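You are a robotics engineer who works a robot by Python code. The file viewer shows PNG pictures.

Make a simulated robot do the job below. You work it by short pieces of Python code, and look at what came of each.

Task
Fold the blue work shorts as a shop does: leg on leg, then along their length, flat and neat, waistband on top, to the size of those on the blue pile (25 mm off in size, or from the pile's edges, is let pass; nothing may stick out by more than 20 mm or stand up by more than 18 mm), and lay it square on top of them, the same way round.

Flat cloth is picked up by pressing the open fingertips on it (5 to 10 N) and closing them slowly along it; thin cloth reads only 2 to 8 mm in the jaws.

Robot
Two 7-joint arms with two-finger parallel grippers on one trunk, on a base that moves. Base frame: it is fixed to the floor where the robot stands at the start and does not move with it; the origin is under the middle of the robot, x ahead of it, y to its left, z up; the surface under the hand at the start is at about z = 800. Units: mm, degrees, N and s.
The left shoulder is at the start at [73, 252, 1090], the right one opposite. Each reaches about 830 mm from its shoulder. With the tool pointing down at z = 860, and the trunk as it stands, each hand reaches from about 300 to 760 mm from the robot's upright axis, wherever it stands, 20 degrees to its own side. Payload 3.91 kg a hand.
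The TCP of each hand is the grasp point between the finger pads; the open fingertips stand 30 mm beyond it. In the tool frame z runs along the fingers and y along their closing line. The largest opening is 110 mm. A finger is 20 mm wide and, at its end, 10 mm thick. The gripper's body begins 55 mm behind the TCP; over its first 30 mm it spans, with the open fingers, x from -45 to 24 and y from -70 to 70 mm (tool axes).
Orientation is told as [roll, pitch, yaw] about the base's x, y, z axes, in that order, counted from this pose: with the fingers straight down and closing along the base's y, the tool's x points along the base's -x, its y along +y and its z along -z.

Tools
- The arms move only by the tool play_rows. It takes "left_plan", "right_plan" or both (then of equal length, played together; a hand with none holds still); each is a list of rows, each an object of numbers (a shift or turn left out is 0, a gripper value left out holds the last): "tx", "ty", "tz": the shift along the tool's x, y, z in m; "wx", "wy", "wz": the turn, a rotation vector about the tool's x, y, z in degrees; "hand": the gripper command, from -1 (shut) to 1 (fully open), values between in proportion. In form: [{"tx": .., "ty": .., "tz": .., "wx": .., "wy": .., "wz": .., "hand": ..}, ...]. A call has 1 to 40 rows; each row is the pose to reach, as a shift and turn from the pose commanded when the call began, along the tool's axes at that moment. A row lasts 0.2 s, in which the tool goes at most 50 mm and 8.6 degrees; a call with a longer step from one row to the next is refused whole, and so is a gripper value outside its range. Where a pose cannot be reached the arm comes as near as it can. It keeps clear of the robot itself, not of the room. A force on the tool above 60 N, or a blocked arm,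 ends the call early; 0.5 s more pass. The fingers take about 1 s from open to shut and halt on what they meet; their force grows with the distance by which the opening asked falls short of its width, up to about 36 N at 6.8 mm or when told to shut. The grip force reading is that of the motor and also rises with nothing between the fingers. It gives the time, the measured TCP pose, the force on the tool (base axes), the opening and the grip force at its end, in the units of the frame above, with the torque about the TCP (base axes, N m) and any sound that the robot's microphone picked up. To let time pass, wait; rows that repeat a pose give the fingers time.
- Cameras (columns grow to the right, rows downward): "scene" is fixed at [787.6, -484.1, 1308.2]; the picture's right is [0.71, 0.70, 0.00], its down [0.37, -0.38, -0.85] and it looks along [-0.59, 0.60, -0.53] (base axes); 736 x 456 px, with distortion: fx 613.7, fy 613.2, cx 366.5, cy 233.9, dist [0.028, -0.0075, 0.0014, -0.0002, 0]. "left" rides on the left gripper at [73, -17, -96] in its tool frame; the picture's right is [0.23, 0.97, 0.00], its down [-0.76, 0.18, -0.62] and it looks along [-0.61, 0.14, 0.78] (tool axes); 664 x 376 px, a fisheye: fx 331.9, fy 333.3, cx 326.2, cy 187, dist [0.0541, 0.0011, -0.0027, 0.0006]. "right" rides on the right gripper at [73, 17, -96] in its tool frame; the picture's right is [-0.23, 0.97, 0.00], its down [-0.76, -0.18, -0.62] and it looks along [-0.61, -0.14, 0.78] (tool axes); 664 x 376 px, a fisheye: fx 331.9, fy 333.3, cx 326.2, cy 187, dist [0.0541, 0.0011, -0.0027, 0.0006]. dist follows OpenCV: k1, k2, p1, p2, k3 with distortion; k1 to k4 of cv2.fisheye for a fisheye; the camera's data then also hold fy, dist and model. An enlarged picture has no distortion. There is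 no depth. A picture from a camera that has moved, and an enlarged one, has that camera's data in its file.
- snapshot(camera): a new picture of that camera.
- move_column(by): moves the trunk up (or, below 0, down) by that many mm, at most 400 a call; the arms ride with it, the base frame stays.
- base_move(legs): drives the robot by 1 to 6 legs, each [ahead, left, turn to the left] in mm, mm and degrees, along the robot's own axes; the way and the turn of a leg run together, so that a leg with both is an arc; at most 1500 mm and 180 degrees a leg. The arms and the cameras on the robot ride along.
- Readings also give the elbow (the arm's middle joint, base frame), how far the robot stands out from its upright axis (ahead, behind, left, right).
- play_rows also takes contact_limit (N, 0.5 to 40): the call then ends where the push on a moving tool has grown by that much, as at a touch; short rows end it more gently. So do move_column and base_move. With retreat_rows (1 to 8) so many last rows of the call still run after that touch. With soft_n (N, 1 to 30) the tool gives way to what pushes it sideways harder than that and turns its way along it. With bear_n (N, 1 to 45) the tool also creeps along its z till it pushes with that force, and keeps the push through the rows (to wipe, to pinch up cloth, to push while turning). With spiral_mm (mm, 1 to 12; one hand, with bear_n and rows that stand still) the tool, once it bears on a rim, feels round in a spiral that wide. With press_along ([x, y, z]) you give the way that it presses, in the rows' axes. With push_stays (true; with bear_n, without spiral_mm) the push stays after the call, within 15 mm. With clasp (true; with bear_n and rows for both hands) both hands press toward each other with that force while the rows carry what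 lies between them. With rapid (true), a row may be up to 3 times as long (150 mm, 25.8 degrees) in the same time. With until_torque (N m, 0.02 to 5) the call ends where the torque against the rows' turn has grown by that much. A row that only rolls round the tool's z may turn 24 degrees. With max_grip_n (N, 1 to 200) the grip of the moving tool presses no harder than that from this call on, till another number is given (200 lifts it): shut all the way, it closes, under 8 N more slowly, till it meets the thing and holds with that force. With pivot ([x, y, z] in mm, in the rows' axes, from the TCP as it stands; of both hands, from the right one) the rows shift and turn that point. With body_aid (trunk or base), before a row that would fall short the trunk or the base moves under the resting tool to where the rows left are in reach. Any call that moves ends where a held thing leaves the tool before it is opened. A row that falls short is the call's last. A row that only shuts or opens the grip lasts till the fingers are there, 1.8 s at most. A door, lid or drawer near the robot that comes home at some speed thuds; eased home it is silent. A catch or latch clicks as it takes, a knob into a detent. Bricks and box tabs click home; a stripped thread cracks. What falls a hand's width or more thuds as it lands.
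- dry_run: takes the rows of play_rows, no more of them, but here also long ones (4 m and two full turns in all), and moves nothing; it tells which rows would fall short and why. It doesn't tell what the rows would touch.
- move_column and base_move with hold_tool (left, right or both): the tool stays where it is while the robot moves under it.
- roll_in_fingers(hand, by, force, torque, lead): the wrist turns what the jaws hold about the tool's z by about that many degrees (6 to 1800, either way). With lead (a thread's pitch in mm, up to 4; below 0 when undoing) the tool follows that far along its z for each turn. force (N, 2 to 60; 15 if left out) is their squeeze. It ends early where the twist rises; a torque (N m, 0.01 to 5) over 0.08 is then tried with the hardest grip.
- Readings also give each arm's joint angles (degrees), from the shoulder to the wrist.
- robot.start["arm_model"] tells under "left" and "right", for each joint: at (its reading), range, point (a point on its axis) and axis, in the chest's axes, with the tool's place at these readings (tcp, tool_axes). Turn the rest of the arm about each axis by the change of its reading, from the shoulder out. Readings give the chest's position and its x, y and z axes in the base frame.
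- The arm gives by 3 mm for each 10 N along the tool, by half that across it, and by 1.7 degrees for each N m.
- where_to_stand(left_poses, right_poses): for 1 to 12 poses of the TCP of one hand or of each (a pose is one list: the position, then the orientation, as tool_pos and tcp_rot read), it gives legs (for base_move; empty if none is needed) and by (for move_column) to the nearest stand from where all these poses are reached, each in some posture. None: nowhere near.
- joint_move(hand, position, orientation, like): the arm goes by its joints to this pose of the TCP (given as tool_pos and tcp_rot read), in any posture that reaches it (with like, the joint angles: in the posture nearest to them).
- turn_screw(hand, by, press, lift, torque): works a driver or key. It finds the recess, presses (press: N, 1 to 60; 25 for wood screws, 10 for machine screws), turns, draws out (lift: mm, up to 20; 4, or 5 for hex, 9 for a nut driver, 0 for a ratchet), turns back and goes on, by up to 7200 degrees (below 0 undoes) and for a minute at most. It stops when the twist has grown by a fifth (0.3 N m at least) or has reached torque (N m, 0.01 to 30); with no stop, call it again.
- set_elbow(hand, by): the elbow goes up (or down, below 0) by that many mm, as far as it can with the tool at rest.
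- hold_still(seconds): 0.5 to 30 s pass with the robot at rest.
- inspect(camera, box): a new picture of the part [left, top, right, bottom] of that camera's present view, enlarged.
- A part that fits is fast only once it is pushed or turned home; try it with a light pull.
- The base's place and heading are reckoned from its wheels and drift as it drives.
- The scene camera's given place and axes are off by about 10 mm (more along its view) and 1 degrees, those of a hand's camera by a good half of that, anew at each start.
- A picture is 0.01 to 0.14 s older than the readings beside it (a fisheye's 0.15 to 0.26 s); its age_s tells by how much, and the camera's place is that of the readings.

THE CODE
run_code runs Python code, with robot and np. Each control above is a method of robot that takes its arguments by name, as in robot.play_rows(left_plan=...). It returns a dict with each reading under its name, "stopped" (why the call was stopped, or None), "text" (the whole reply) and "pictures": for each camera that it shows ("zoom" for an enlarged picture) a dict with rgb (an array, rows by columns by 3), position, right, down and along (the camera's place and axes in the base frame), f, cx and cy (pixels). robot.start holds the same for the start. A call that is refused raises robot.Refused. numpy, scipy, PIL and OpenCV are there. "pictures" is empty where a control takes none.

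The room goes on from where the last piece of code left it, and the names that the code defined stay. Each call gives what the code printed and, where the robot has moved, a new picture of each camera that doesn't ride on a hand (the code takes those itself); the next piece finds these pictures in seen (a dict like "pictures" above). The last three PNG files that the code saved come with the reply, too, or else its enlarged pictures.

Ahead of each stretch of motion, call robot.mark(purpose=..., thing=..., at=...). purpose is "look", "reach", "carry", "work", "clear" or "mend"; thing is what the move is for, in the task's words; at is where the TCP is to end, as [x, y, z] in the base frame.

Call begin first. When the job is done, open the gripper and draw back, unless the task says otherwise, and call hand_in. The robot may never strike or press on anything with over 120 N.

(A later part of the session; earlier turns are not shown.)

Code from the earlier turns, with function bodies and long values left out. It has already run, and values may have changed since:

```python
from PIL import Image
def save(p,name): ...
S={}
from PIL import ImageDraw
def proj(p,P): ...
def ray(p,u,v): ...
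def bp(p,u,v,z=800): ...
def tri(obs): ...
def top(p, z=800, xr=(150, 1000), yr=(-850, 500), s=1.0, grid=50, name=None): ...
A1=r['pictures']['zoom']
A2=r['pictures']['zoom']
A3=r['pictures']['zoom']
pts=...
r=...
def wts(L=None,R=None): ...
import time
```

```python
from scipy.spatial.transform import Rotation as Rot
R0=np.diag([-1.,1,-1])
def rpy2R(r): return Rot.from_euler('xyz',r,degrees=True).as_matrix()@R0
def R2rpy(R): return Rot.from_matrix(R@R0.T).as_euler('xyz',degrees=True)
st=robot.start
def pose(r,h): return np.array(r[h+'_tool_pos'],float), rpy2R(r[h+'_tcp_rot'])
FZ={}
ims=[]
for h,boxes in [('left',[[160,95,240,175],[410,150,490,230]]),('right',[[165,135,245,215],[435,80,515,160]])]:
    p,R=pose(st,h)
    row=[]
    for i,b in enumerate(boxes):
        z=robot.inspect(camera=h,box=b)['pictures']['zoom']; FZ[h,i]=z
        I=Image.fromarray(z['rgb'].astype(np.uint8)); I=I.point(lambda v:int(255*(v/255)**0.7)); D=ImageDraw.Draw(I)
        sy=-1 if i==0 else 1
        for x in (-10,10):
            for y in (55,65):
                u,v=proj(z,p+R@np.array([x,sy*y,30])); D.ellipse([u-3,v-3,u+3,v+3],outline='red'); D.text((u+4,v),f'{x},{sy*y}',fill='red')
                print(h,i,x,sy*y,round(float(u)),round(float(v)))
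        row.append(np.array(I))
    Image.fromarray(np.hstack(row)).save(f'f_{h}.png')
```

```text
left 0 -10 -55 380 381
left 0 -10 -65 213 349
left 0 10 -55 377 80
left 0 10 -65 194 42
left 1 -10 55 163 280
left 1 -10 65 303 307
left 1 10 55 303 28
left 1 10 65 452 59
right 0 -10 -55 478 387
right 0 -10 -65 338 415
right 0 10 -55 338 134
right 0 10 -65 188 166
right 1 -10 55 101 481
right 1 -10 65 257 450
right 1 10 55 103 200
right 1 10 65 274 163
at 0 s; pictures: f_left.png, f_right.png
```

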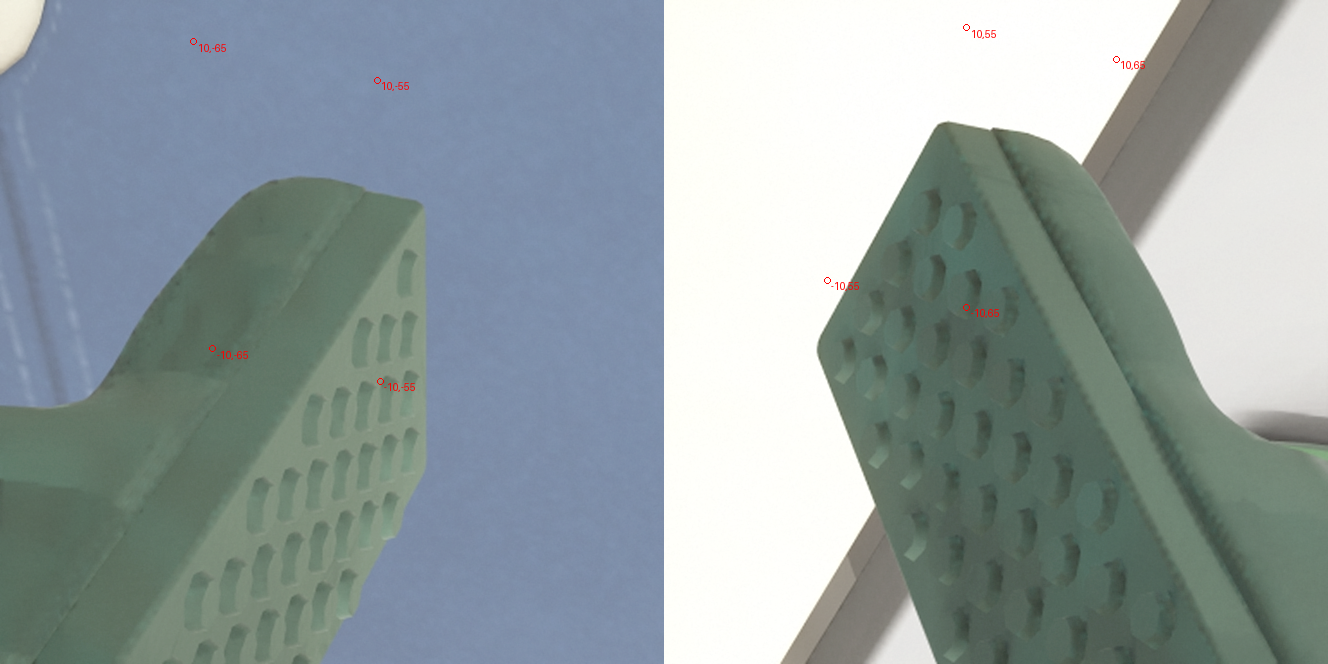

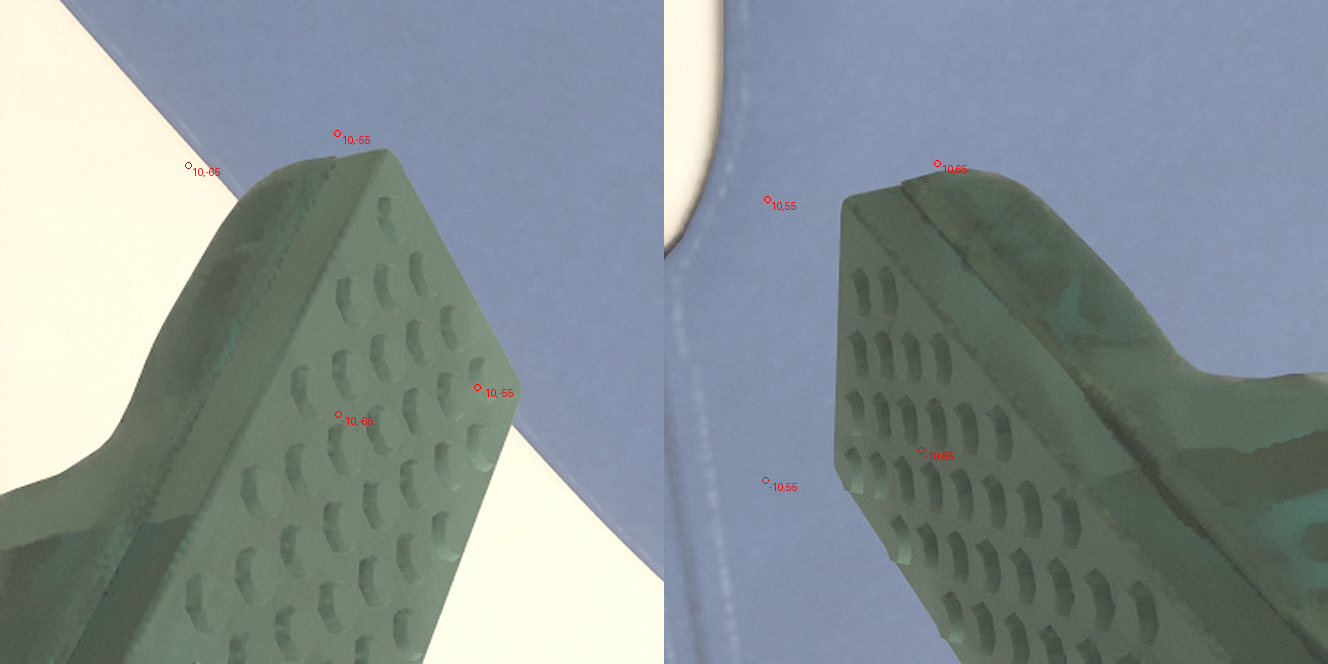

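```python
from scipy.optimize import least_squares
CAL={c:np.zeros(6) for c in ['scene','left','right']}
def corr(p,c,cal=None):
    d=(CAL if cal is None else cal)[c]
    M=np.stack([p['right'],p['down'],p['along']],1)
    q=dict(p); q['position']=np.asarray(p['position'])+M@d[:3]
    M2=M@Rot.from_rotvec(np.radians(d[3:])).as_matrix()
    q['right'],q['down'],q['along']=M2[:,0],M2[:,1],M2[:,2]
    return q
# known points: (cam,pic,u,v,world,sigma_mm)
KN=[]
for h,i,x,u,v in [('left',0,1,423,203),('left',0,-1,426,470),('left',1,1,276,121),('left',1,-1,152,349),('right',0,1,391,149),('right',0,-1,522,389),('right',1,1,178,199),('right',1,-1,170,466)]:
    p,R=pose(st,h); KN.append((h,FZ[h,i],u,v,p+R@np.array([9.3*x,(55 if i else -55),29.5]),0.7))
LM={'crotch':dict(z=803,o=[('scene',A1,317,415),('left',A2,374,304),('right',A3,444,300)]),
 'hemLin':dict(z=803,o=[('scene',A1,112,245),('left',A2,364,99),('right',A3,459,45)]),
 'hemRin':dict(z=803,o=[('scene',A1,34,301),('left',A2,278,86),('right',A3,364,88)]),
 'seamtop':dict(z=805,o=[('left',A2,404,443),('right',A3,469,445)]),
 'notchL':dict(z=803,o=[('scene',A1,556,173),('left',A2,612,333),('right',S['right'],625,59)]),
 'bandL':dict(z=803,o=[('scene',S['scene'],700,398),('left',S['left'],286,242)]),
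 'purpA':dict(z=None,o=[('scene',S['scene'],490,167),('left',S['left'],588.5,17)]),
 'purpB':dict(z=None,o=[('scene',S['scene'],637.5,220.5),('left',S['left'],504,178)]),
 'purpC':dict(z=None,o=[('scene',S['scene'],699,163.5),('left',S['left'],607,202)]),
}
def BA(verbose=True,zs=3):
    names=list(LM); cams=list(CAL)
    x0=np.concatenate([CAL[c] for c in cams]+[tri([(corr(p,c),u,v) for c,p,u,v in LM[n]['o']])[0] if len(LM[n]['o'])>1 else bp(corr(LM[n]['o'][0][1],LM[n]['o'][0][0]),*LM[n]['o'][0][2:],LM[n]['z']) for n in names])
    def miss(c,p,u,v,X,cal):
        q=corr(p,c,cal); w=ray(q,u,v); d=X-q['position']; return d-w*(d@w)
    def f(x):
        cal={c:x[6*i:6*i+6] for i,c in enumerate(cams)}; res=[]
        for c in cams:
            s=np.array([8,8,12,.8,.8,.8]) if c=='scene' else np.array([4,4,5,.5,.5,.5]); res+=list(cal[c]/s)
        for c,p,u,v,X,s in KN: res+=list(miss(c,p,u,v,X,cal)/s)
        for j,n in enumerate(names):
            X=x[18+3*j:21+3*j]
            for c,p,u,v in LM[n]['o']: res+=list(miss(c,p,u,v,X,cal)/2.5)
            if LM[n]['z'] is not None: res.append((X[2]-LM[n]['z'])/zs)
        return np.array(res)
    s=least_squares(f,x0,loss='soft_l1')
    for i,c in enumerate(cams): CAL[c]=s.x[6*i:6*i+6].copy()
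    out={}
    for j,n in enumerate(names):
        X=s.x[18+3*j:21+3*j]; out[n]=X
        if verbose: print(n,np.round(X,1),[round(float(np.linalg.norm(miss(c,p,u,v,X,CAL))),1) for c,p,u,v in LM[n]['o']])
    if verbose:
        print({c:np.round(CAL[c],2).tolist() for c in cams}); print('known',[round(float(np.linalg.norm(miss(c,p,u,v,X,CAL))),1) for c,p,u,v,X,_ in KN])
    return out
PT=BA()
a=np.array(top(corr(A2,'left'),z=803,xr=(150,950),yr=(-600,400),s=1.2,grid=0)).astype(float)
b=np.array(top(corr(A3,'right'),z=803,xr=(150,950),yr=(-600,400),s=1.2,grid=0)).astype(float)
c=np.array(top(corr(S['scene'],'scene'),z=803,xr=(150,950),yr=(-600,400),s=1.2,grid=50)).astype(float)
Image.fromarray(((a+b+c)/3*1.15).clip(0,255).astype(np.uint8)).save('t1.png')
```

```text
crotch [ 487.1 -111.6  800.9] [0.8, 3.1, 1.7]
hemLin [297.9 -97.3 802.7] [0.2, 0.7, 0.5]
hemRin [ 305.3 -165.3  803.5] [0.1, 0.7, 0.7]
seamtop [706.7 -86.8 803.8] [1.5, 1.3]
notchL [458.8 170.8 802.3] [1.2, 1.5, 2.5]
bandL [711.7 107.5 804.2] [0.6, 0.7]
purpA [218.8 434.9 796.5] [0.3, 0.3]
purpB [500.2 434.1 795.7] [1.0, 1.0]
purpC [492.1 716.1 796.4] [0.4, 0.4]
{'scene': [7.09, -2.37, 11.09, 0.05, -0.03, 0.28], 'left': [1.36, -1.41, -6.03, 1.25, -0.71, 0.31], 'right': [-3.84, -1.23, 1.71, -0.5, 0.02, 0.43]}
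known [0.3, 0.1, 0.2, 0.2, 0.1, 0.2, 0.1, 0.1]
at 0 s; pictures: t1.png
```

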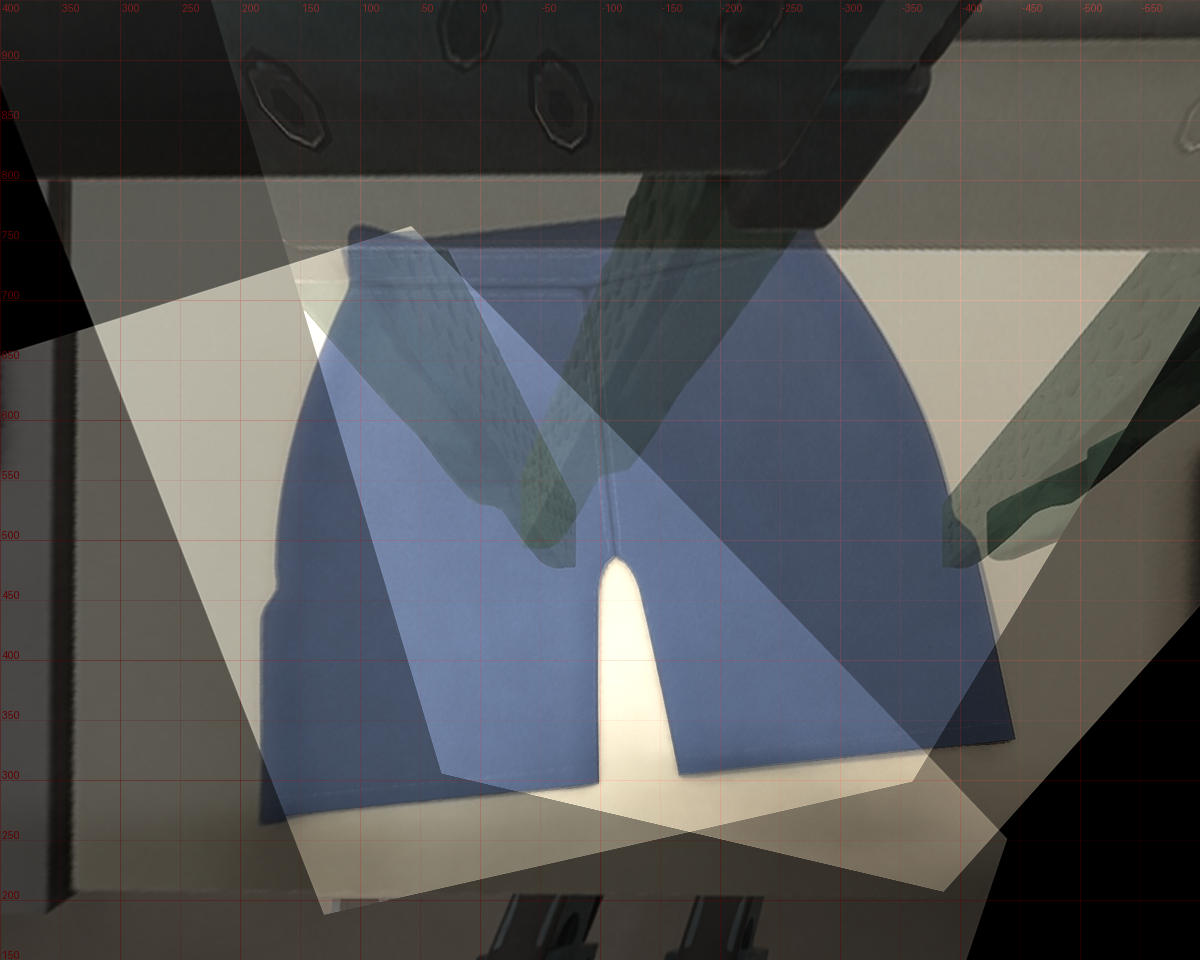

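```python
C0=np.array([486.8,-110.2,0]); ANG=6.4
def Rz(a): return Rot.from_euler('z',a,degrees=True).as_matrix()
U=Rz(ANG)[:,0]; V=Rz(ANG)[:,1]; EZ=np.array([0,0,1.])
def W(u,v,z): return C0+u*U+v*V+z*EZ
def Raxis(ax,a): return Rot.from_rotvec(np.radians(a)*np.asarray(ax)/np.linalg.norm(ax)).as_matrix()
def tipPose(tip,R): return (np.asarray(tip,float)-30*R[:,2],R)
cur=dict(robot.start)
def rows(h,poses,hand=None,start=None):
    p0,Rs=start if start is not None else pose(cur,h); out=[]
    for i,(p,R) in enumerate(poses):
        t=Rs.T@(np.asarray(p)-p0)/1000; w=np.degrees(Rot.from_matrix(Rs.T@R).as_rotvec())
        d=dict(tx=t[0],ty=t[1],tz=t[2],wx=w[0],wy=w[1],wz=w[2]); d={k:float(v) for k,v in d.items()}
        if hand is not None:
            g=hand[i] if hasattr(hand,'__len__') else hand
            if g is not None: d['hand']=float(g)
        out.append(d)
    return out
def emu(ps,stand):
    b=cur['robot x, y, heading']; Q=Rz(b[2]-stand[2])
    return [(Q@(p-np.array([stand[0],stand[1],0]))+np.array([b[0],b[1],0]),Q@R) for p,R in ps]
def dry(L=None,R=None,stand=None):
    kw={}
    if L: kw['left_plan']=rows('left',emu(L,stand) if stand else L)
    if R: kw['right_plan']=rows('right',emu(R,stand) if stand else R)
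    try: return robot.dry_run(**kw)['text']
    except Exception as e: return 'ERR '+str(e)
RB=rpy2R([0,0,-90+ANG])
def arc(u,r,th,phi,k=1.0,Rb=RB):
    t=np.radians(th); return tipPose(W(u,r*np.cos(t),802+k*r*np.sin(t)),Raxis(U,phi)@Rb)
def up(P,d): return (P[0]+d*EZ,P[1])
for stand in [(70,0,0),(60,50,0),(90,-50,0),(50,100,-10)]:
    L=[up(arc(250,172,0,0),100),arc(250,172,0,0)]+[arc(250,172,t,t*0.2) for t in (30,60,90)]
    R=[up(arc(-145,295,0,0),100),arc(-145,295,0,0)]+[arc(-145,295,t,t*0.2) for t in (30,60,90)]
    print(stand,dry(L,R,stand),'\n')
```

```text
(70, 0, 0) left hand would fall short: row 4, 5 (row 4: the arm would meet the other arm; short by 80.0 mm and 6.0 degrees; no clear posture reaches the last pose from here; it does with the base 141.0 mm ahead and -141.0 to the left; with body_aid the robot looks for a place from which the rows are in reach)
right hand would fall short: row 1, 2, 3, 4 (row 1: the arm would meet the robot's body; short by 42.0 mm and 8.0 degrees; the last pose is in reach with the trunk moved by 50.0 mm; with body_aid the robot looks for a place from which the rows are in reach) 

(60, 50, 0) left hand would fall short: row 3, 4, 5 (row 3: the arm would meet the other arm; short by 34.0 mm and 3.0 degrees; no clear posture reaches the last pose from here; it does with the base 141.0 mm ahead and -141.0 to the left; with body_aid the robot looks for a place from which the rows are in reach)
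right hand would fall short: row 3, 4, 5 (row 3: the arm would meet the other arm; short by 66.0 mm and 3.0 degrees; another posture of the arm reaches the last pose; with body_aid the robot looks for a place from which the rows are in reach) 

(90, -50, 0) left hand would fall short: row 4, 5 (row 4: the arm would meet the other arm; short by 34.0 mm and 3.0 degrees; no clear posture reaches the last pose from here; it does with the base 71.0 mm ahead and -71.0 to the left; it does with the tool turned by [-19.0, -22.0, -7.0] degrees about the base axes; with body_aid the robot looks for a place from which the rows are in reach)
right hand would fall short: row 1, 2, 3, 4 (row 1: the arm would meet the robot's body; short by 93.0 mm and 16.0 degrees; the last pose is in reach with the trunk moved by 100.0 mm; with body_aid the robot looks for a place from which the rows are in reach) 

(50, 100, -10) left hand would fall short: row 4, 5 (row 4: the arm is stretched; short by 71.0 mm and 5.0 degrees; no clear posture reaches the last pose from here; it does with the base 141.0 mm ahead and -141.0 to the left; with body_aid the robot looks for a place from which the rows are in reach)
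at 0 s; pictures: scene
```

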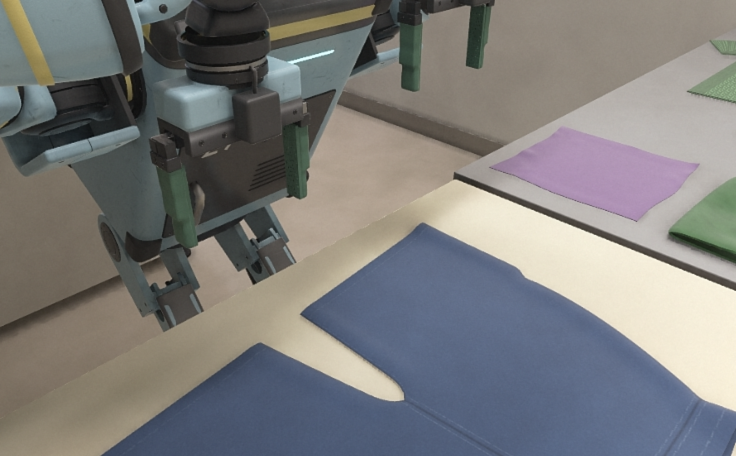

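```python
import re
RA=rpy2R([0,0,ANG])
def arcA(u,r,th,phi,pit,k=1.0,z0=802):
    # pit>0: fingers point away from the robot
    t=np.radians(th); return tipPose(W(u,r*np.cos(t),z0+k*r*np.sin(t)),Raxis(U,phi)@Raxis(V,-pit)@RA)
def short(txt):
    o={}
    for h in ('left','right'):
        m=re.search(h+r' hand would fall short: row ([\d, ]+)\(row \d+: ([^;]*)',txt)
        if m: o[h[0]]=(m.group(1).strip(),m.group(2)[-14:])
    return o if not txt.startswith('ERR') else txt
ths=[0,20,40,60,80,100,120,140,160,180]
t=time.time()
for stand in [(30,0,0),(30,-100,0),(50,0,-10),(50,-100,-10),(50,-200,-10),(70,-300,-10),(30,0,-20),(50,-100,-20),(70,-200,-20),(70,-300,-20)]:
    L=[arcA(265,160,t_,t_*30/180,25,0.95) for t_ in ths]
    R=[arcA(-160,285,t_,t_*30/180,-10,0.95) for t_ in ths]
    print(stand,short(dry(L,R,stand)),round(time.time()-t,1))
```

```text
(30, 0, 0) {'l': ('4, 5, 6, 7, 8, 9, 10', "e robot's body"), 'r': ('3, 4, 10', "e robot's body")} 0.7
(30, -100, 0) {'l': ('5, 6, 7, 8, 9, 10', ' the other arm'), 'r': ('1, 2, 3, 4, 5', "e robot's body")} 1.4
(50, 0, -10) {'l': ('5, 6, 7, 8, 9, 10', ' the other arm'), 'r': ('1, 2, 3, 4, 5', "e robot's body")} 2.2
(50, -100, -10) {'l': ('7, 8, 9, 10', ' the other arm'), 'r': ('1, 2, 3, 4, 5, 6, 7', "e robot's body")} 3.0
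(50, -200, -10) {'l': ('10', "e robot's body"), 'r': ('1, 2, 3, 4, 5, 6, 7', "e robot's body")} 3.7
(70, -300, -10) {'r': ('1, 2, 3, 4, 5, 6, 7, 8', "e robot's body")} 4.2
(30, 0, -20) {'l': ('7, 8, 9, 10', 'm is stretched'), 'r': ('1, 2, 3, 4, 5, 6', "e robot's body")} 4.9
(50, -100, -20) {'l': ('9, 10', 'm is stretched'), 'r': ('1, 2, 3, 4, 5, 6, 7', "e robot's body")} 5.6
(70, -200, -20) {'r': ('1, 2, 3, 4, 5, 6, 7', "e robot's body")} 6.1
(70, -300, -20) {'r': ('1, 2, 3, 4, 5, 6, 7, 8', "e robot's body")} 6.7
at 0 s; pictures: scene
```

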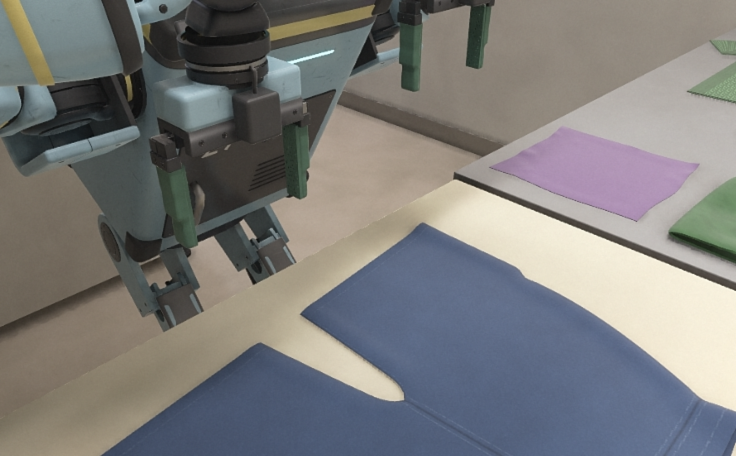

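```python
def arcA(u,r,th,phi,pit,k=1.0,z0=802,yaw=0):
    t=np.radians(th); return tipPose(W(u,r*np.cos(t),z0+k*r*np.sin(t)),Raxis(U,phi)@Raxis(V,-pit)@Rz(yaw)@RA)
t=time.time()
for stand in [(0,0,0),(0,-100,0),(0,-200,0),(0,-100,-15),(0,-200,-15),(50,-200,0)]:
    for yaw,pit in [(0,0),(0,-25),(-90,0),(-90,-25),(90,0),(179,0)]:
        R=[arcA(-155,285,t_,t_*30/180,pit,0.95,yaw=yaw) for t_ in ths]
        L=[arcA(260,160,t_,t_*20/180,40,0.95) for t_ in ths]
        print(stand,yaw,pit,short(dry(L,R,stand)))
print(time.time()-t)
```

```text
(0, 0, 0) 0 0 {'l': ('5, 6, 7, 8, 9, 10', "e robot's body"), 'r': ('4, 10', "e robot's body")}
(0, 0, 0) 0 -25 {'l': ('5, 6, 7, 8, 9, 10', "e robot's body")}
(0, 0, 0) -90 0 {'l': ('5, 6, 7, 8, 9, 10', "e robot's body")}
(0, 0, 0) -90 -25 {'l': ('5, 6, 7, 8, 9, 10', "e robot's body")}
(0, 0, 0) 90 0 {'l': ('5, 6, 7, 8, 9, 10', "e robot's body"), 'r': ('6, 7, 8, 9, 10', ' the shoulder)')}
(0, 0, 0) 179 0 {'l': ('5, 6, 7, 8, 9, 10', "e robot's body")}
(0, -100, 0) 0 0 {'l': ('7, 8, 9, 10', "e robot's body"), 'r': ('1, 2, 3', "e robot's body")}
(0, -100, 0) 0 -25 {'l': ('7, 8, 9, 10', "e robot's body"), 'r': ('1, 2, 3', "e robot's body")}
(0, -100, 0) -90 0 {'l': ('7, 8, 9, 10', "e robot's body"), 'r': ('1, 2, 3', "e robot's body")}
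(0, -100, 0) -90 -25 {'l': ('7, 8, 9, 10', "e robot's body"), 'r': ('1, 2, 3', "e robot's body")}
(0, -100, 0) 90 0 {'l': ('7, 8, 9, 10', "e robot's body"), 'r': ('1, 2, 3, 7, 8, 9, 10', "e robot's body")}
(0, -100, 0) 179 0 {'l': ('7, 8, 9, 10', "e robot's body"), 'r': ('1, 2, 3', "e robot's body")}
(0, -200, 0) 0 0 {'l': ('8, 9, 10', "e robot's body"), 'r': ('1, 2, 3, 4', "e robot's body")}
(0, -200, 0) 0 -25 {'l': ('8, 9, 10', "e robot's body"), 'r': ('1, 2, 3, 4', "e robot's body")}
(0, -200, 0) -90 0 {'l': ('8, 9, 10', "e robot's body"), 'r': ('1, 2, 3, 4', "e robot's body")}
(0, -200, 0) -90 -25 {'l': ('8, 9, 10', "e robot's body"), 'r': ('1, 2, 3, 4', "e robot's body")}
(0, -200, 0) 90 0 {'l': ('8, 9, 10', "e robot's body"), 'r': ('1, 2, 3, 4, 7, 8, 9, 10', "e robot's body")}
(0, -200, 0) 179 0 {'l': ('8, 9, 10', "e robot's body"), 'r': ('1, 2, 3, 4', "e robot's body")}
(0, -100, -15) 0 0 {'l': ('9, 10', 'm is stretched'), 'r': ('1, 2, 3, 4, 5, 6', "e robot's body")}
(0, -100, -15) 0 -25 {'l': ('9, 10', 'm is stretched'), 'r': ('1, 2, 3, 4, 5', "e robot's body")}
(0, -100, -15) -90 0 {'l': ('9, 10', 'm is stretched'), 'r': ('1, 2, 3, 4', "e robot's body")}
(0, -100, -15) -90 -25 {'l': ('9, 10', 'm is stretched'), 'r': ('1, 2, 3, 4, 5', "e robot's body")}
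(0, -100, -15) 90 0 {'l': ('9, 10', ' the other arm'), 'r': ('1, 2, 3, 4, 5, 6, 7, 8, 9, 10', "e robot's body")}
(0, -100, -15) 179 0 {'l': ('9, 10', 'm is stretched'), 'r': ('1, 2, 3, 4', "e robot's body")}
(0, -200, -15) 0 0 {'r': ('1, 2, 3, 4, 5, 6, 7', "e robot's body")}
(0, -200, -15) 0 -25 {'r': ('1, 2, 3, 4, 5, 6', "e robot's body")}
(0, -200, -15) -90 0 {'r': ('1, 2, 3, 4, 5', "e robot's body")}
(0, -200, -15) -90 -25 {'r': ('1, 2, 3, 4, 5, 6', "e robot's body")}
(0, -200, -15) 90 0 {'r': ('1, 2, 3, 4, 5, 6, 7, 8, 9, 10', "e robot's body")}
(0, -200, -15) 179 0 {'r': ('1, 2, 3, 4, 5', "e robot's body")}
(50, -200, 0) 0 0 {'l': ('9, 10', "e robot's body"), 'r': ('1, 2, 3, 4, 5, 6, 7, 8, 9, 10', "e robot's body")}
(50, -200, 0) 0 -25 {'l': ('10', "e robot's body"), 'r': ('1, 2, 3, 4', "e robot's body")}
(50, -200, 0) -90 0 {'l': ('10', "e robot's body"), 'r': ('1, 2, 3, 4, 5, 6, 9', "e robot's body")}
(50, -200, 0) -90 -25 {'l': ('10', "e robot's body"), 'r': ('1, 2, 3, 4', "e robot's body")}
(50, -200, 0) 90 0 {'l': ('10', "e robot's body"), 'r': ('1, 2, 3, 4, 5, 6, 8, 9, 10', "e robot's body")}
(50, -200, 0) 179 0 {'l': ('10', "e robot's body"), 'r': ('1, 2, 3, 4, 5, 9', "e robot's body")}
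21.525286436080933
at 0 s; pictures: scene
```

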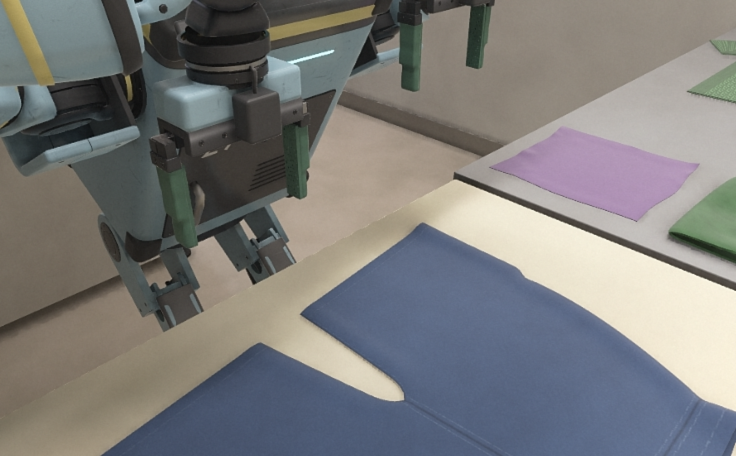

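```python
def P_(u,v,z,phi=0,pit=0,yaw=0): return tipPose(W(u,v,z),Raxis(U,phi)@Raxis(V,-pit)@Rz(yaw)@RA)
uN,rN=-160,251; uF,rF=262,128
for sx,pf,pn in [(0,25,0),(0,30,0),(25,20,0),(25,25,0),(40,15,-5),(40,20,-10)]:
  for ride in (170,200):
    vs=ride/2
    tN=np.degrees(np.arccos(vs/rN)); tF=np.degrees(np.arccos(vs/rF))
    S1=(2.6+sx,-0.7,-0.2); S2=(S1[0]-ride*V[0],S1[1]-ride*V[1],-0.2)
    L=[P_(uF,rF+25,870,0,pf),P_(uF,rF+25,802,0,pf)]+[arcA(uF-4*s,rF,tF*s,0,pf+(32-pf)*s,0.97) for s in (0,.25,.5,.75,1)]
    R=[P_(uN,rN+25,870,0,pn),P_(uN,rN+25,802,0,pn)]+[arcA(uN+6*s,rN,tN*s,0,pn+(-20-pn)*s,0.97) for s in (0,.25,.5,.75,1)]
    a=short(dry(L,R,S1))
    L=[arcA(uF-4*s,rF,180-tF*s,25*(1-s),32,0.97) for s in (1,.75,.5,.25,0)]+[P_(uF,-rF-50,860,25,32)]
    R=[arcA(uN+6*s,rN,180-tN*s,35*(1-s),-20*s,0.97) for s in (1,.75,.5,.25,0)]+[P_(uN,-rN-50,860,35,0)]
    print(sx,pf,pn,ride,a,short(dry(L,R,S2)))
```

```text
0 25 0 170 {} {'l': ('3, 4, 5, 6', "e robot's body")}
0 25 0 200 {} {'l': ('4, 5, 6', "e robot's body")}
0 30 0 170 {} {'l': ('3, 4, 5, 6', "e robot's body")}
0 30 0 200 {} {'l': ('4, 5, 6', "e robot's body")}
25 20 0 170 {} {'l': ('3, 4, 5, 6', "e robot's body")}
25 20 0 200 {} {'l': ('4, 5, 6', "e robot's body")}
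25 25 0 170 {} {'l': ('3, 4, 5, 6', "e robot's body")}
25 25 0 200 {} {'l': ('4, 5, 6', "e robot's body")}
40 15 -5 170 {'r': ('6, 7', "e robot's body")} {'l': ('4, 5, 6', "e robot's body")}
40 15 -5 200 {} {'l': ('5, 6', "e robot's body"), 'r': ('4, 5', ' the shoulder)')}
40 20 -10 170 {} {'l': ('4, 5, 6', "e robot's body")}
40 20 -10 200 {} {'l': ('5, 6', "e robot's body"), 'r': ('4, 5', ' the shoulder)')}
at 0 s; pictures: scene
```

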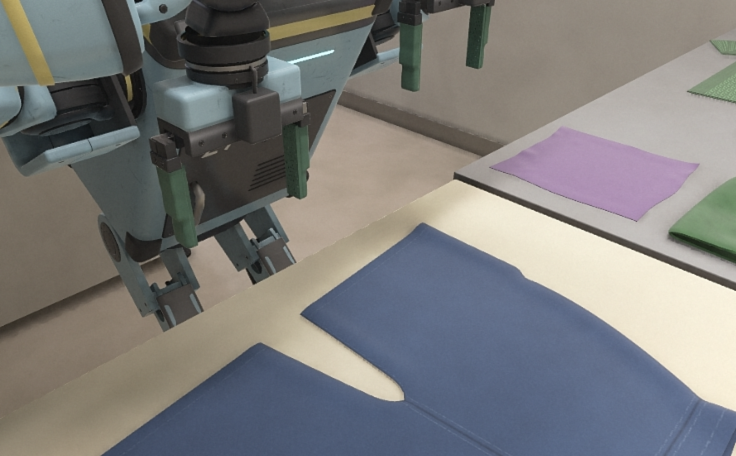

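```python
for sx,sy,sh in [(0,0,0),(25,0,0),(25,-30,0),(25,-50,0),(25,0,-5),(25,20,-8),(20,50,-10),(10,80,-15)]:
  for ride,pe,fe in [(200,32,10),(200,40,20),(220,35,20)]:
    pf,pn=22,0
    vs=ride/2
    tN=np.degrees(np.arccos(vs/rN)); tF=np.degrees(np.arccos(vs/rF))
    S1=(2.6+sx,-0.7+sy,-0.2+sh); S2=(S1[0]-ride*V[0],S1[1]-ride*V[1],S1[2])
    L=[P_(uF,rF+25,870,0,pf),P_(uF,rF+25,802,0,pf)]+[arcA(uF-4*s,rF,tF*s,0,pf+(pe-pf)*s,0.97) for s in (0,.25,.5,.75,1)]
    R=[P_(uN,rN+25,870,0,pn),P_(uN,rN+25,802,0,pn)]+[arcA(uN+6*s,rN,tN*s,0,pn+(-15-pn)*s,0.97) for s in (0,.25,.5,.75,1)]
    a=short(dry(L,R,S1))
    L=[arcA(uF-4*s,rF,180-tF*s,fe*(1-s),pe,0.97) for s in (1,.75,.5,.25,0)]+[P_(uF,-rF-30,860,fe,pe)]
    R=[arcA(uN+6*s,rN,180-tN*s,35*(1-s),-15*s,0.97) for s in (1,.75,.5,.25,0)]+[P_(uN,-rN-50,860,35,0)]
    print((sx,sy,sh),(ride,pe,fe),a,short(dry(L,R,S2)))
```

```text
(0, 0, 0) (200, 32, 10) {} {'l': ('5, 6', "e robot's body")}
(0, 0, 0) (200, 40, 20) {} {'l': ('5, 6', "e robot's body")}
(0, 0, 0) (220, 35, 20) {} {'l': ('5, 6', "e robot's body")}
(25, 0, 0) (200, 32, 10) {} {'l': ('6', "e robot's body")}
(25, 0, 0) (200, 40, 20) {} {'l': ('6', "e robot's body")}
(25, 0, 0) (220, 35, 20) {} {'l': ('6', "e robot's body")}
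(25, -30, 0) (200, 32, 10) {'r': ('1, 2', "e robot's body")} {}
(25, -30, 0) (200, 40, 20) {'r': ('1, 2', "e robot's body")} {}
(25, -30, 0) (220, 35, 20) {'r': ('1, 2', "e robot's body")} {}
(25, -50, 0) (200, 32, 10) {'r': ('1, 2', "e robot's body")} {}
(25, -50, 0) (200, 40, 20) {'r': ('1, 2', "e robot's body")} {}
(25, -50, 0) (220, 35, 20) {'r': ('1, 2', "e robot's body")} {}
(25, 0, -5) (200, 32, 10) {'r': ('1, 2, 6, 7', "e robot's body")} {}
(25, 0, -5) (200, 40, 20) {'r': ('1, 2, 6, 7', "e robot's body")} {}
(25, 0, -5) (220, 35, 20) {'r': ('1, 2, 6, 7', "e robot's body")} {}
(25, 20, -8) (200, 32, 10) {'r': ('1, 2, 6, 7', "e robot's body")} {}
(25, 20, -8) (200, 40, 20) {'r': ('1, 2, 6, 7', "e robot's body")} {}
(25, 20, -8) (220, 35, 20) {'r': ('1, 2, 6, 7', "e robot's body")} {}
(20, 50, -10) (200, 32, 10) {} {}
(20, 50, -10) (200, 40, 20) {} {}
(20, 50, -10) (220, 35, 20) {} {}
(10, 80, -15) (200, 32, 10) {} {}
(10, 80, -15) (200, 40, 20) {} {}
(10, 80, -15) (220, 35, 20) {} {}
at 0 s; pictures: scene
```

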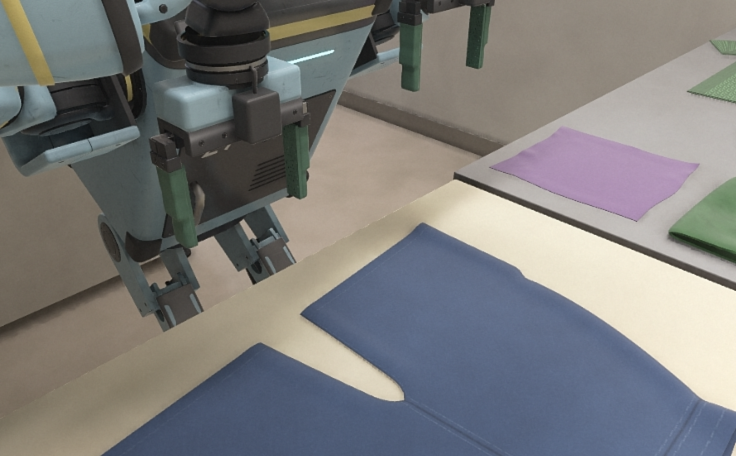

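```python
pf,pn=25,0
for tF,tN in [(70,80),(80,88),(90,90)]:
  for pe,pne in [(28,-15),(28,-25),(35,-25)]:
    L=[P_(uF,rF+25,870,0,pf),P_(uF,rF+25,802,0,pf)]+[arcA(uF-2*s,rF,tF*s,0,pf+(pe-pf)*s,0.97) for s in (0,.25,.5,.75,1)]
    R=[P_(uN,rN+25,870,0,pn),P_(uN,rN+25,802,0,pn)]+[arcA(uN+3*s,rN,tN*s,0,pn+(pne-pn)*s,0.97) for s in (0,.25,.5,.75,1)]
    print(tF,tN,pe,pne,short(dry(L,R)))
    if tF==90: continue
    ok=[]
    for S2 in [(30,-240,0),(50,-230,0),(30,-270,0),(10,-190,-8),(10,-220,-8),(0,-150,-14),(50,-300,5)]:
        L=[arcA(uF-2*s,rF,180-(180-tF)*s,20*(1-s),pe,0.97) for s in (1,.75,.5,.25,0)]+[P_(uF,-rF-30,860,20,pe)]
        R=[arcA(uN+3*s,rN,180-(180-tN)*s,35*(1-s),pne*s,0.97) for s in (1,.75,.5,.25,0)]+[P_(uN,-rN-50,860,35,0)]
        print('    ',S2,short(dry(L,R,S2)))
```

```text
70 80 28 -15 {'l': ('7', "e robot's body")}
     (30, -240, 0) {'l': ('5, 6', "e robot's body"), 'r': ('1', "e robot's body")}
     (50, -230, 0) {'l': ('5, 6', "e robot's body")}
     (30, -270, 0) {'l': ('6', "e robot's body"), 'r': ('1', "e robot's body")}
     (10, -190, -8) {'l': ('5, 6', 'm is stretched'), 'r': ('1', "e robot's body")}
     (10, -220, -8) {'l': ('6', "e robot's body"), 'r': ('1', "e robot's body")}
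     (0, -150, -14) {'l': ('5, 6', 'm is stretched'), 'r': ('1', "e robot's body")}
     (50, -300, 5) {'l': ('6', "e robot's body"), 'r': ('1, 5, 6', "e robot's body")}
70 80 28 -25 {'l': ('7', "e robot's body")}
     (30, -240, 0) {'l': ('5, 6', "e robot's body"), 'r': ('1', "e robot's body")}
     (50, -230, 0) {'l': ('5, 6', "e robot's body"), 'r': ('1', "e robot's body")}
     (30, -270, 0) {'l': ('6', "e robot's body"), 'r': ('1, 2', "e robot's body")}
     (10, -190, -8) {'l': ('5, 6', 'm is stretched'), 'r': ('1', "e robot's body")}
     (10, -220, -8) {'l': ('6', "e robot's body"), 'r': ('1, 2', "e robot's body")}
     (0, -150, -14) {'l': ('5, 6', 'm is stretched'), 'r': ('1', "e robot's body")}
     (50, -300, 5) {'l': ('6', "e robot's body"), 'r': ('1, 5, 6', "e robot's body")}
70 80 35 -25 {}
     (30, -240, 0) {'l': ('6', "e robot's body"), 'r': ('1', "e robot's body")}
     (50, -230, 0) {'r': ('1', "e robot's body")}
     (30, -270, 0) {'r': ('1, 2', "e robot's body")}
     (10, -190, -8) {'l': ('6', "e robot's body"), 'r': ('1', "e robot's body")}
     (10, -220, -8) {'r': ('1, 2', "e robot's body")}
     (0, -150, -14) {'l': ('6', "e robot's body"), 'r': ('1', "e robot's body")}
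     (50, -300, 5) {'r': ('1, 5, 6', "e robot's body")}
80 88 28 -15 {'l': ('7', "e robot's body")}
     (30, -240, 0) {'l': ('5, 6', "e robot's body")}
     (50, -230, 0) {'l': ('5, 6', "e robot's body")}
     (30, -270, 0) {'l': ('6', "e robot's body"), 'r': ('1', "e robot's body")}
     (10, -190, -8) {'l': ('5, 6', 'm is stretched')}
     (10, -220, -8) {'l': ('6', "e robot's body"), 'r': ('1', "e robot's body")}
     (0, -150, -14) {'l': ('5, 6', 'm is stretched')}
     (50, -300, 5) {'l': ('6', "e robot's body"), 'r': ('1, 5, 6', "e robot's body")}
80 88 28 -25 {'l': ('7', "e robot's body")}
     (30, -240, 0) {'l': ('5, 6', "e robot's body")}
     (50, -230, 0) {'l': ('5, 6', "e robot's body")}
     (30, -270, 0) {'l': ('6', "e robot's body"), 'r': ('1', "e robot's body")}
     (10, -190, -8) {'l': ('5, 6', 'm is stretched')}
     (10, -220, -8) {'l': ('6', "e robot's body"), 'r': ('1', "e robot's body")}
     (0, -150, -14) {'l': ('5, 6', 'm is stretched')}
     (50, -300, 5) {'l': ('6', "e robot's body"), 'r': ('1, 5, 6', "e robot's body")}
80 88 35 -25 {'l': ('7', "e robot's body")}
     (30, -240, 0) {'l': ('6', "e robot's body")}
     (50, -230, 0) {}
     (30, -270, 0) {'r': ('1', "e robot's body")}
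     (10, -190, -8) {'l': ('6', "e robot's body")}
     (10, -220, -8) {'r': ('1', "e robot's body")}
     (0, -150, -14) {'l': ('6', "e robot's body")}
     (50, -300, 5) {'r': ('1, 5, 6', "e robot's body")}
90 90 28 -15 {'l': ('6, 7', "e robot's body")}
90 90 28 -25 {'l': ('6, 7', "e robot's body")}
90 90 35 -25 {'l': ('7', "e robot's body")}
at 0 s; pictures: scene
```

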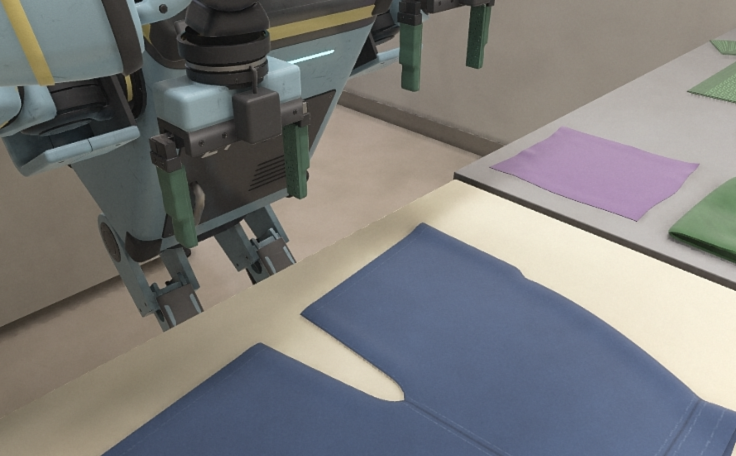

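```python
from scipy.spatial.transform import Slerp
from scipy.interpolate import PchipInterpolator
def g(w): return 2*w/110-1
def path(way,n,ease=True):
    # smooth path through waypoints (first = start), n rows
    Ps=np.array([w[0] for w in way]); Rs=Rot.from_matrix(np.array([w[1] for w in way]))
    d=np.linalg.norm(np.diff(Ps,axis=0),axis=1)+3*np.degrees((Rs[1:]*Rs[:-1].inv()).magnitude())+1e-6
    s=np.concatenate([[0],np.cumsum(d)]); s/=s[-1]
    f=PchipInterpolator(s,Ps,axis=0); sl=Slerp(s,Rs)
    t=np.arange(1,n+1)/n
    if ease: t=0.35*t+0.65*(0.5-0.5*np.cos(np.pi*t))
    t=np.clip(t,0,1)
    return [(f(x),sl(x).as_matrix()) for x in t]
def show(r):
    ks=['stopped','time','robot x, y, heading']+[h+'_'+k for h in('left','right') for k in ['tool_pos','tcp_rot','contact_force','gripper_width','grip_force','joint angles']]
    for k in ks:
        if k in r: print(k,r[k])
    extra=[l for l in r['text'].split('\n') if not any(l.startswith(k) for k in r.keys())]
    if extra: print('TEXT:',extra)
def upd(r):
    for k,v in r.items():
        if k not in('pictures',): cur[k]=v
    return r
def play(L=None,R=None,gL=None,gR=None,check=True,**kw):
    a={}
    if L: a['left_plan']=rows('left',L,gL)
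    if R: a['right_plan']=rows('right',R,gR)
    if check:
        t=robot.dry_run(**a)['text']
        if 'short' in t and short(t): print('DRY:',t); return None
    r=upd(robot.play_rows(**a,**kw)); show(r); return r
def snap(c):
    p=robot.snapshot(camera=c)['pictures'][c]; return p
def zoom(c,box): return robot.inspect(camera=c,box=box)['pictures']['zoom']
def big(p,name,s=2,marks=None,c=None):
    I=Image.fromarray(p['rgb'].astype(np.uint8)); I=I.resize((int(I.width*s),int(I.height*s)),Image.LANCZOS)
    if marks is not None:
        D=ImageDraw.Draw(I)
        for m in marks:
            u,v=(proj(corr(p,c),m)+0.5)*s; D.ellipse([u-3,v-3,u+3,v+3],outline='red')
    I.save(name); return I
Lg=P_(uF,rF+25,845,0,25); Rg=P_(uN,rN+25,845,0,0)
n=18
L=path([pose(cur,'left'),P_(uF-50,rF+28,915,0,20),Lg],n)
R=path([pose(cur,'right'),P_(uN+15,rN-40,915),Rg],n)
gs=list(np.linspace(1,g(50),11)[1:])+[g(50)]*(n-10)
robot.mark(purpose='reach',thing="blue work shorts: left leg's waist corner and hem corner",at=P_(uN,rN+25,802)[0].tolist())
r=play(L,R,gs,gs)
if r:
    B1={c:snap(c) for c in ['left','right','scene']}
    big(B1['left'],'l.png',marks=[W(uF-8,rF,803),W(uF-8,rF+50,803)],c='left'); big(B1['right'],'r.png',marks=[W(uN,rN,803),W(uN,rN+50,803)],c='right')
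```

```text
stopped None
time 4.5
robot x, y, heading [2.6, -0.7, -0.2]
left_tool_pos [717.4, 70.0, 872.0]
left_tcp_rot [-0.1, -24.8, 6.4]
left_contact_force [-0.1, -0.1, 0.2]
left_gripper_width 50.0
left_grip_force 0.1
left_joint angles [121.4, 6.5, -102.3, 53.6, 76.8, -66.5, 58.8]
right_tool_pos [296.6, 145.9, 874.9]
right_tcp_rot [0.1, 0.2, 6.3]
right_contact_force [-0.4, -0.6, -0.1]
right_gripper_width 50.0
right_grip_force 0.0
right_joint angles [125.7, -13.6, -97.8, 100.1, -86.3, 80.1, -73.3]
at 4 s; pictures: scene, l.png, r.png
```

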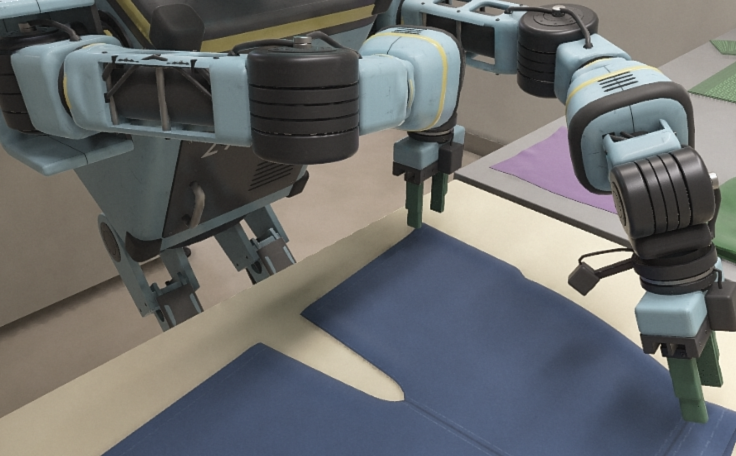

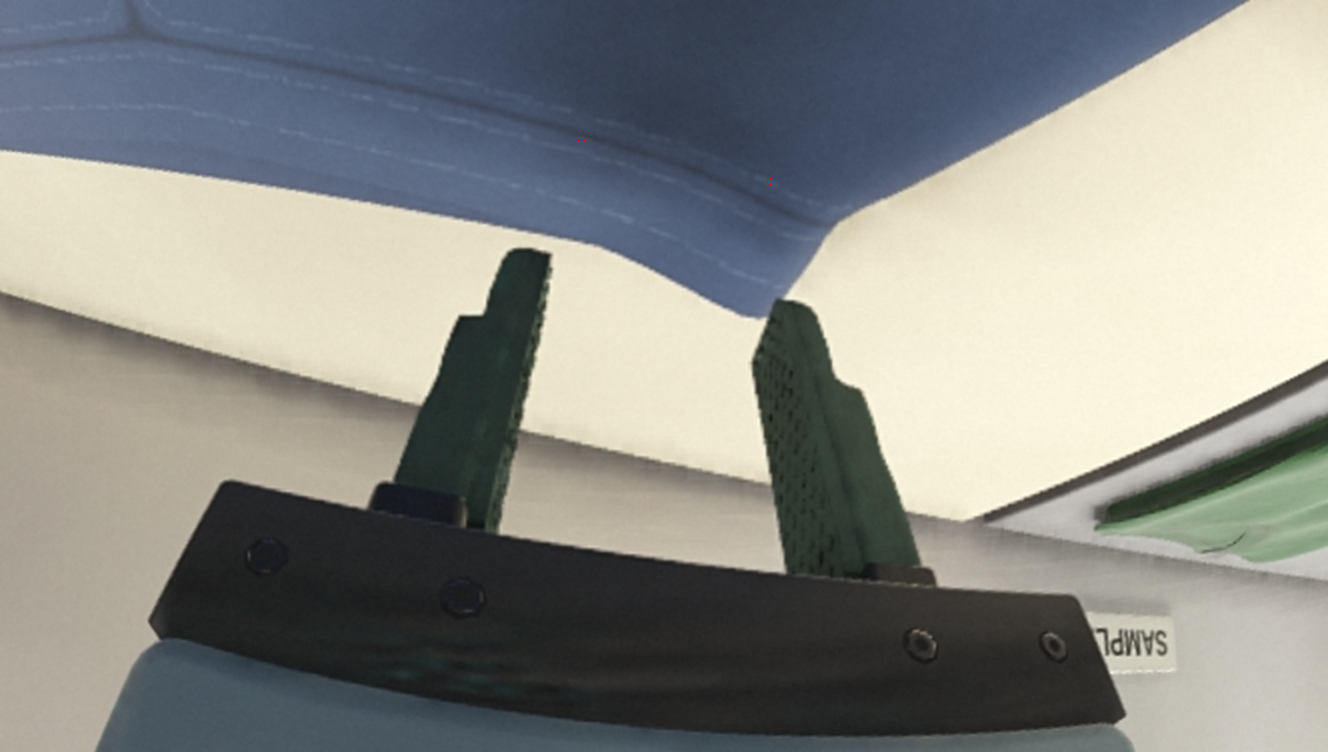

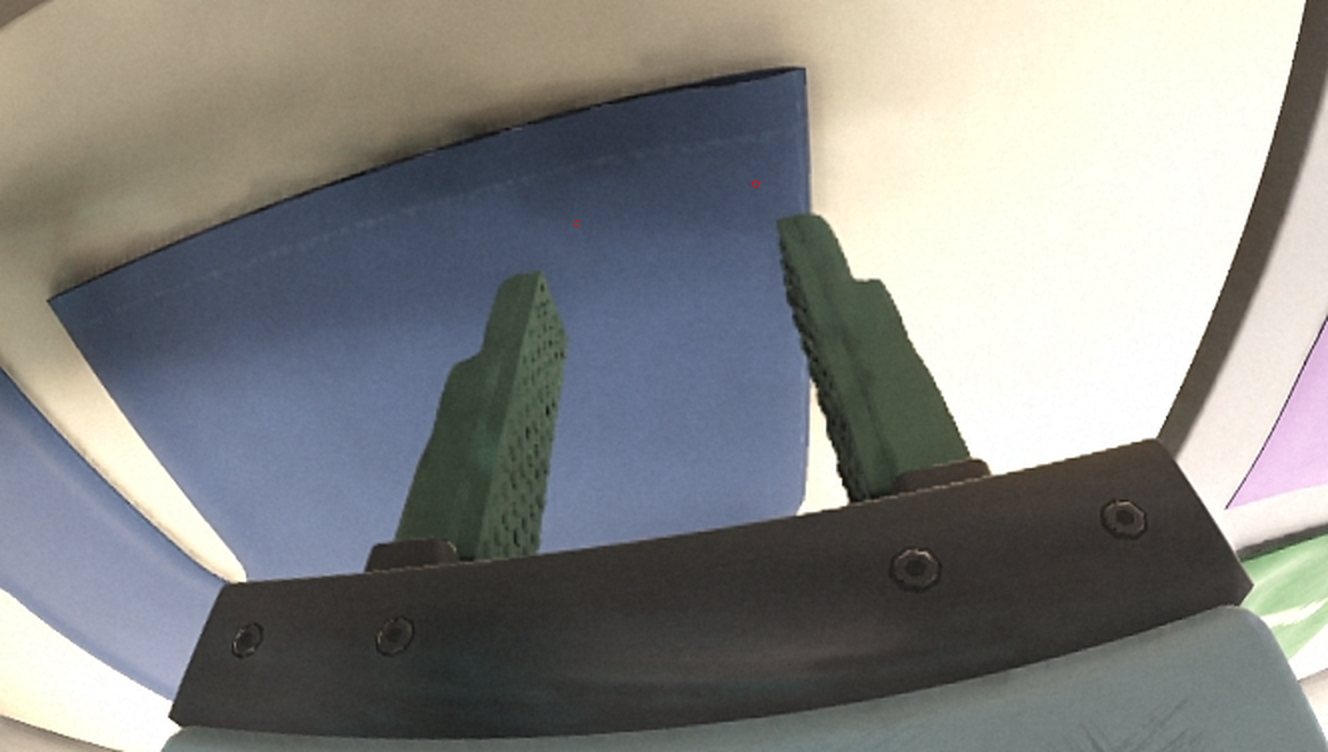

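```python
z1=zoom('right',[260,0,420,120]); save(z1,'z1.png')
z2=zoom('left',[260,20,460,180]); save(z2,'z2.png')
LM['hemLin']['o'].append(('right',B1['right'],24,150))
LM['hemLout']=dict(z=803,o=[('right',B1['right'],402,34),('scene',A1,354,64)])
LM['bandL']['o'].append(('left',B1['left'],417,111))
LM['seamtop']['o'].append(('left',B1['left'],67,16))
PT=BA()
def uv(X): d=np.asarray(X)-C0; return np.round([d@U,d@V,X[2]],1)
for k in PT: print(k,uv(PT[k]))
top(corr(B1['left'],'left'),z=804,xr=(600,850),yr=(-200,200),s=2.5,name='t1.png')
```

```text
crotch [ 492.  -110.2  800.3] [0.7, 3.7, 2.3]
hemLin [299.9 -96.1 799.1] [0.4, 3.1, 0.9, 6.2]
hemRin [ 309.2 -165.   802.1] [0.9, 1.4, 1.1]
seamtop [720.7 -83.7 800.7] [2.9, 0.9, 3.3]
notchL [462.2 173.5 802.4] [0.7, 1.6, 2.5]
bandL [718.3 112.5 806.7] [1.4, 1.0, 3.6]
purpA [220.1 435.7 797.9] [0.1, 0.1]
purpB [502.4 438.7 798. ] [1.1, 1.1]
purpC [492.6 722.6 799.8] [0.2, 0.2]
hemLout [265.5 185.7 802.4] [0.7, 0.7]
{'scene': [10.92, -3.06, 3.66, -0.06, -0.14, -0.24], 'left': [0.18, -3.48, -6.67, 0.48, -0.31, 0.17], 'right': [-4.43, -3.2, 1.27, -1.33, 0.26, 0.45]}
known [0.5, 0.2, 0.4, 0.2, 0.1, 0.5, 0.1, 0.2]
crotch [ 5.200e+00 -5.000e-01  8.003e+02]
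hemLin [-184.1   34.8  799.1]
hemRin [-182.6  -34.6  802.1]
seamtop [2.354e+02 2.000e-01 8.007e+02]
notchL [  7.2 284.6 802.4]
bandL [254.8 195.5 806.7]
purpA [-204.2  572.2  797.9]
purpB [ 76.7 543.7 798. ]
purpC [ 98.6 827.  799.8]
hemLout [-186.9  318.7  802.4]
at 4 s; pictures: z1.png, z2.png, t1.png
```

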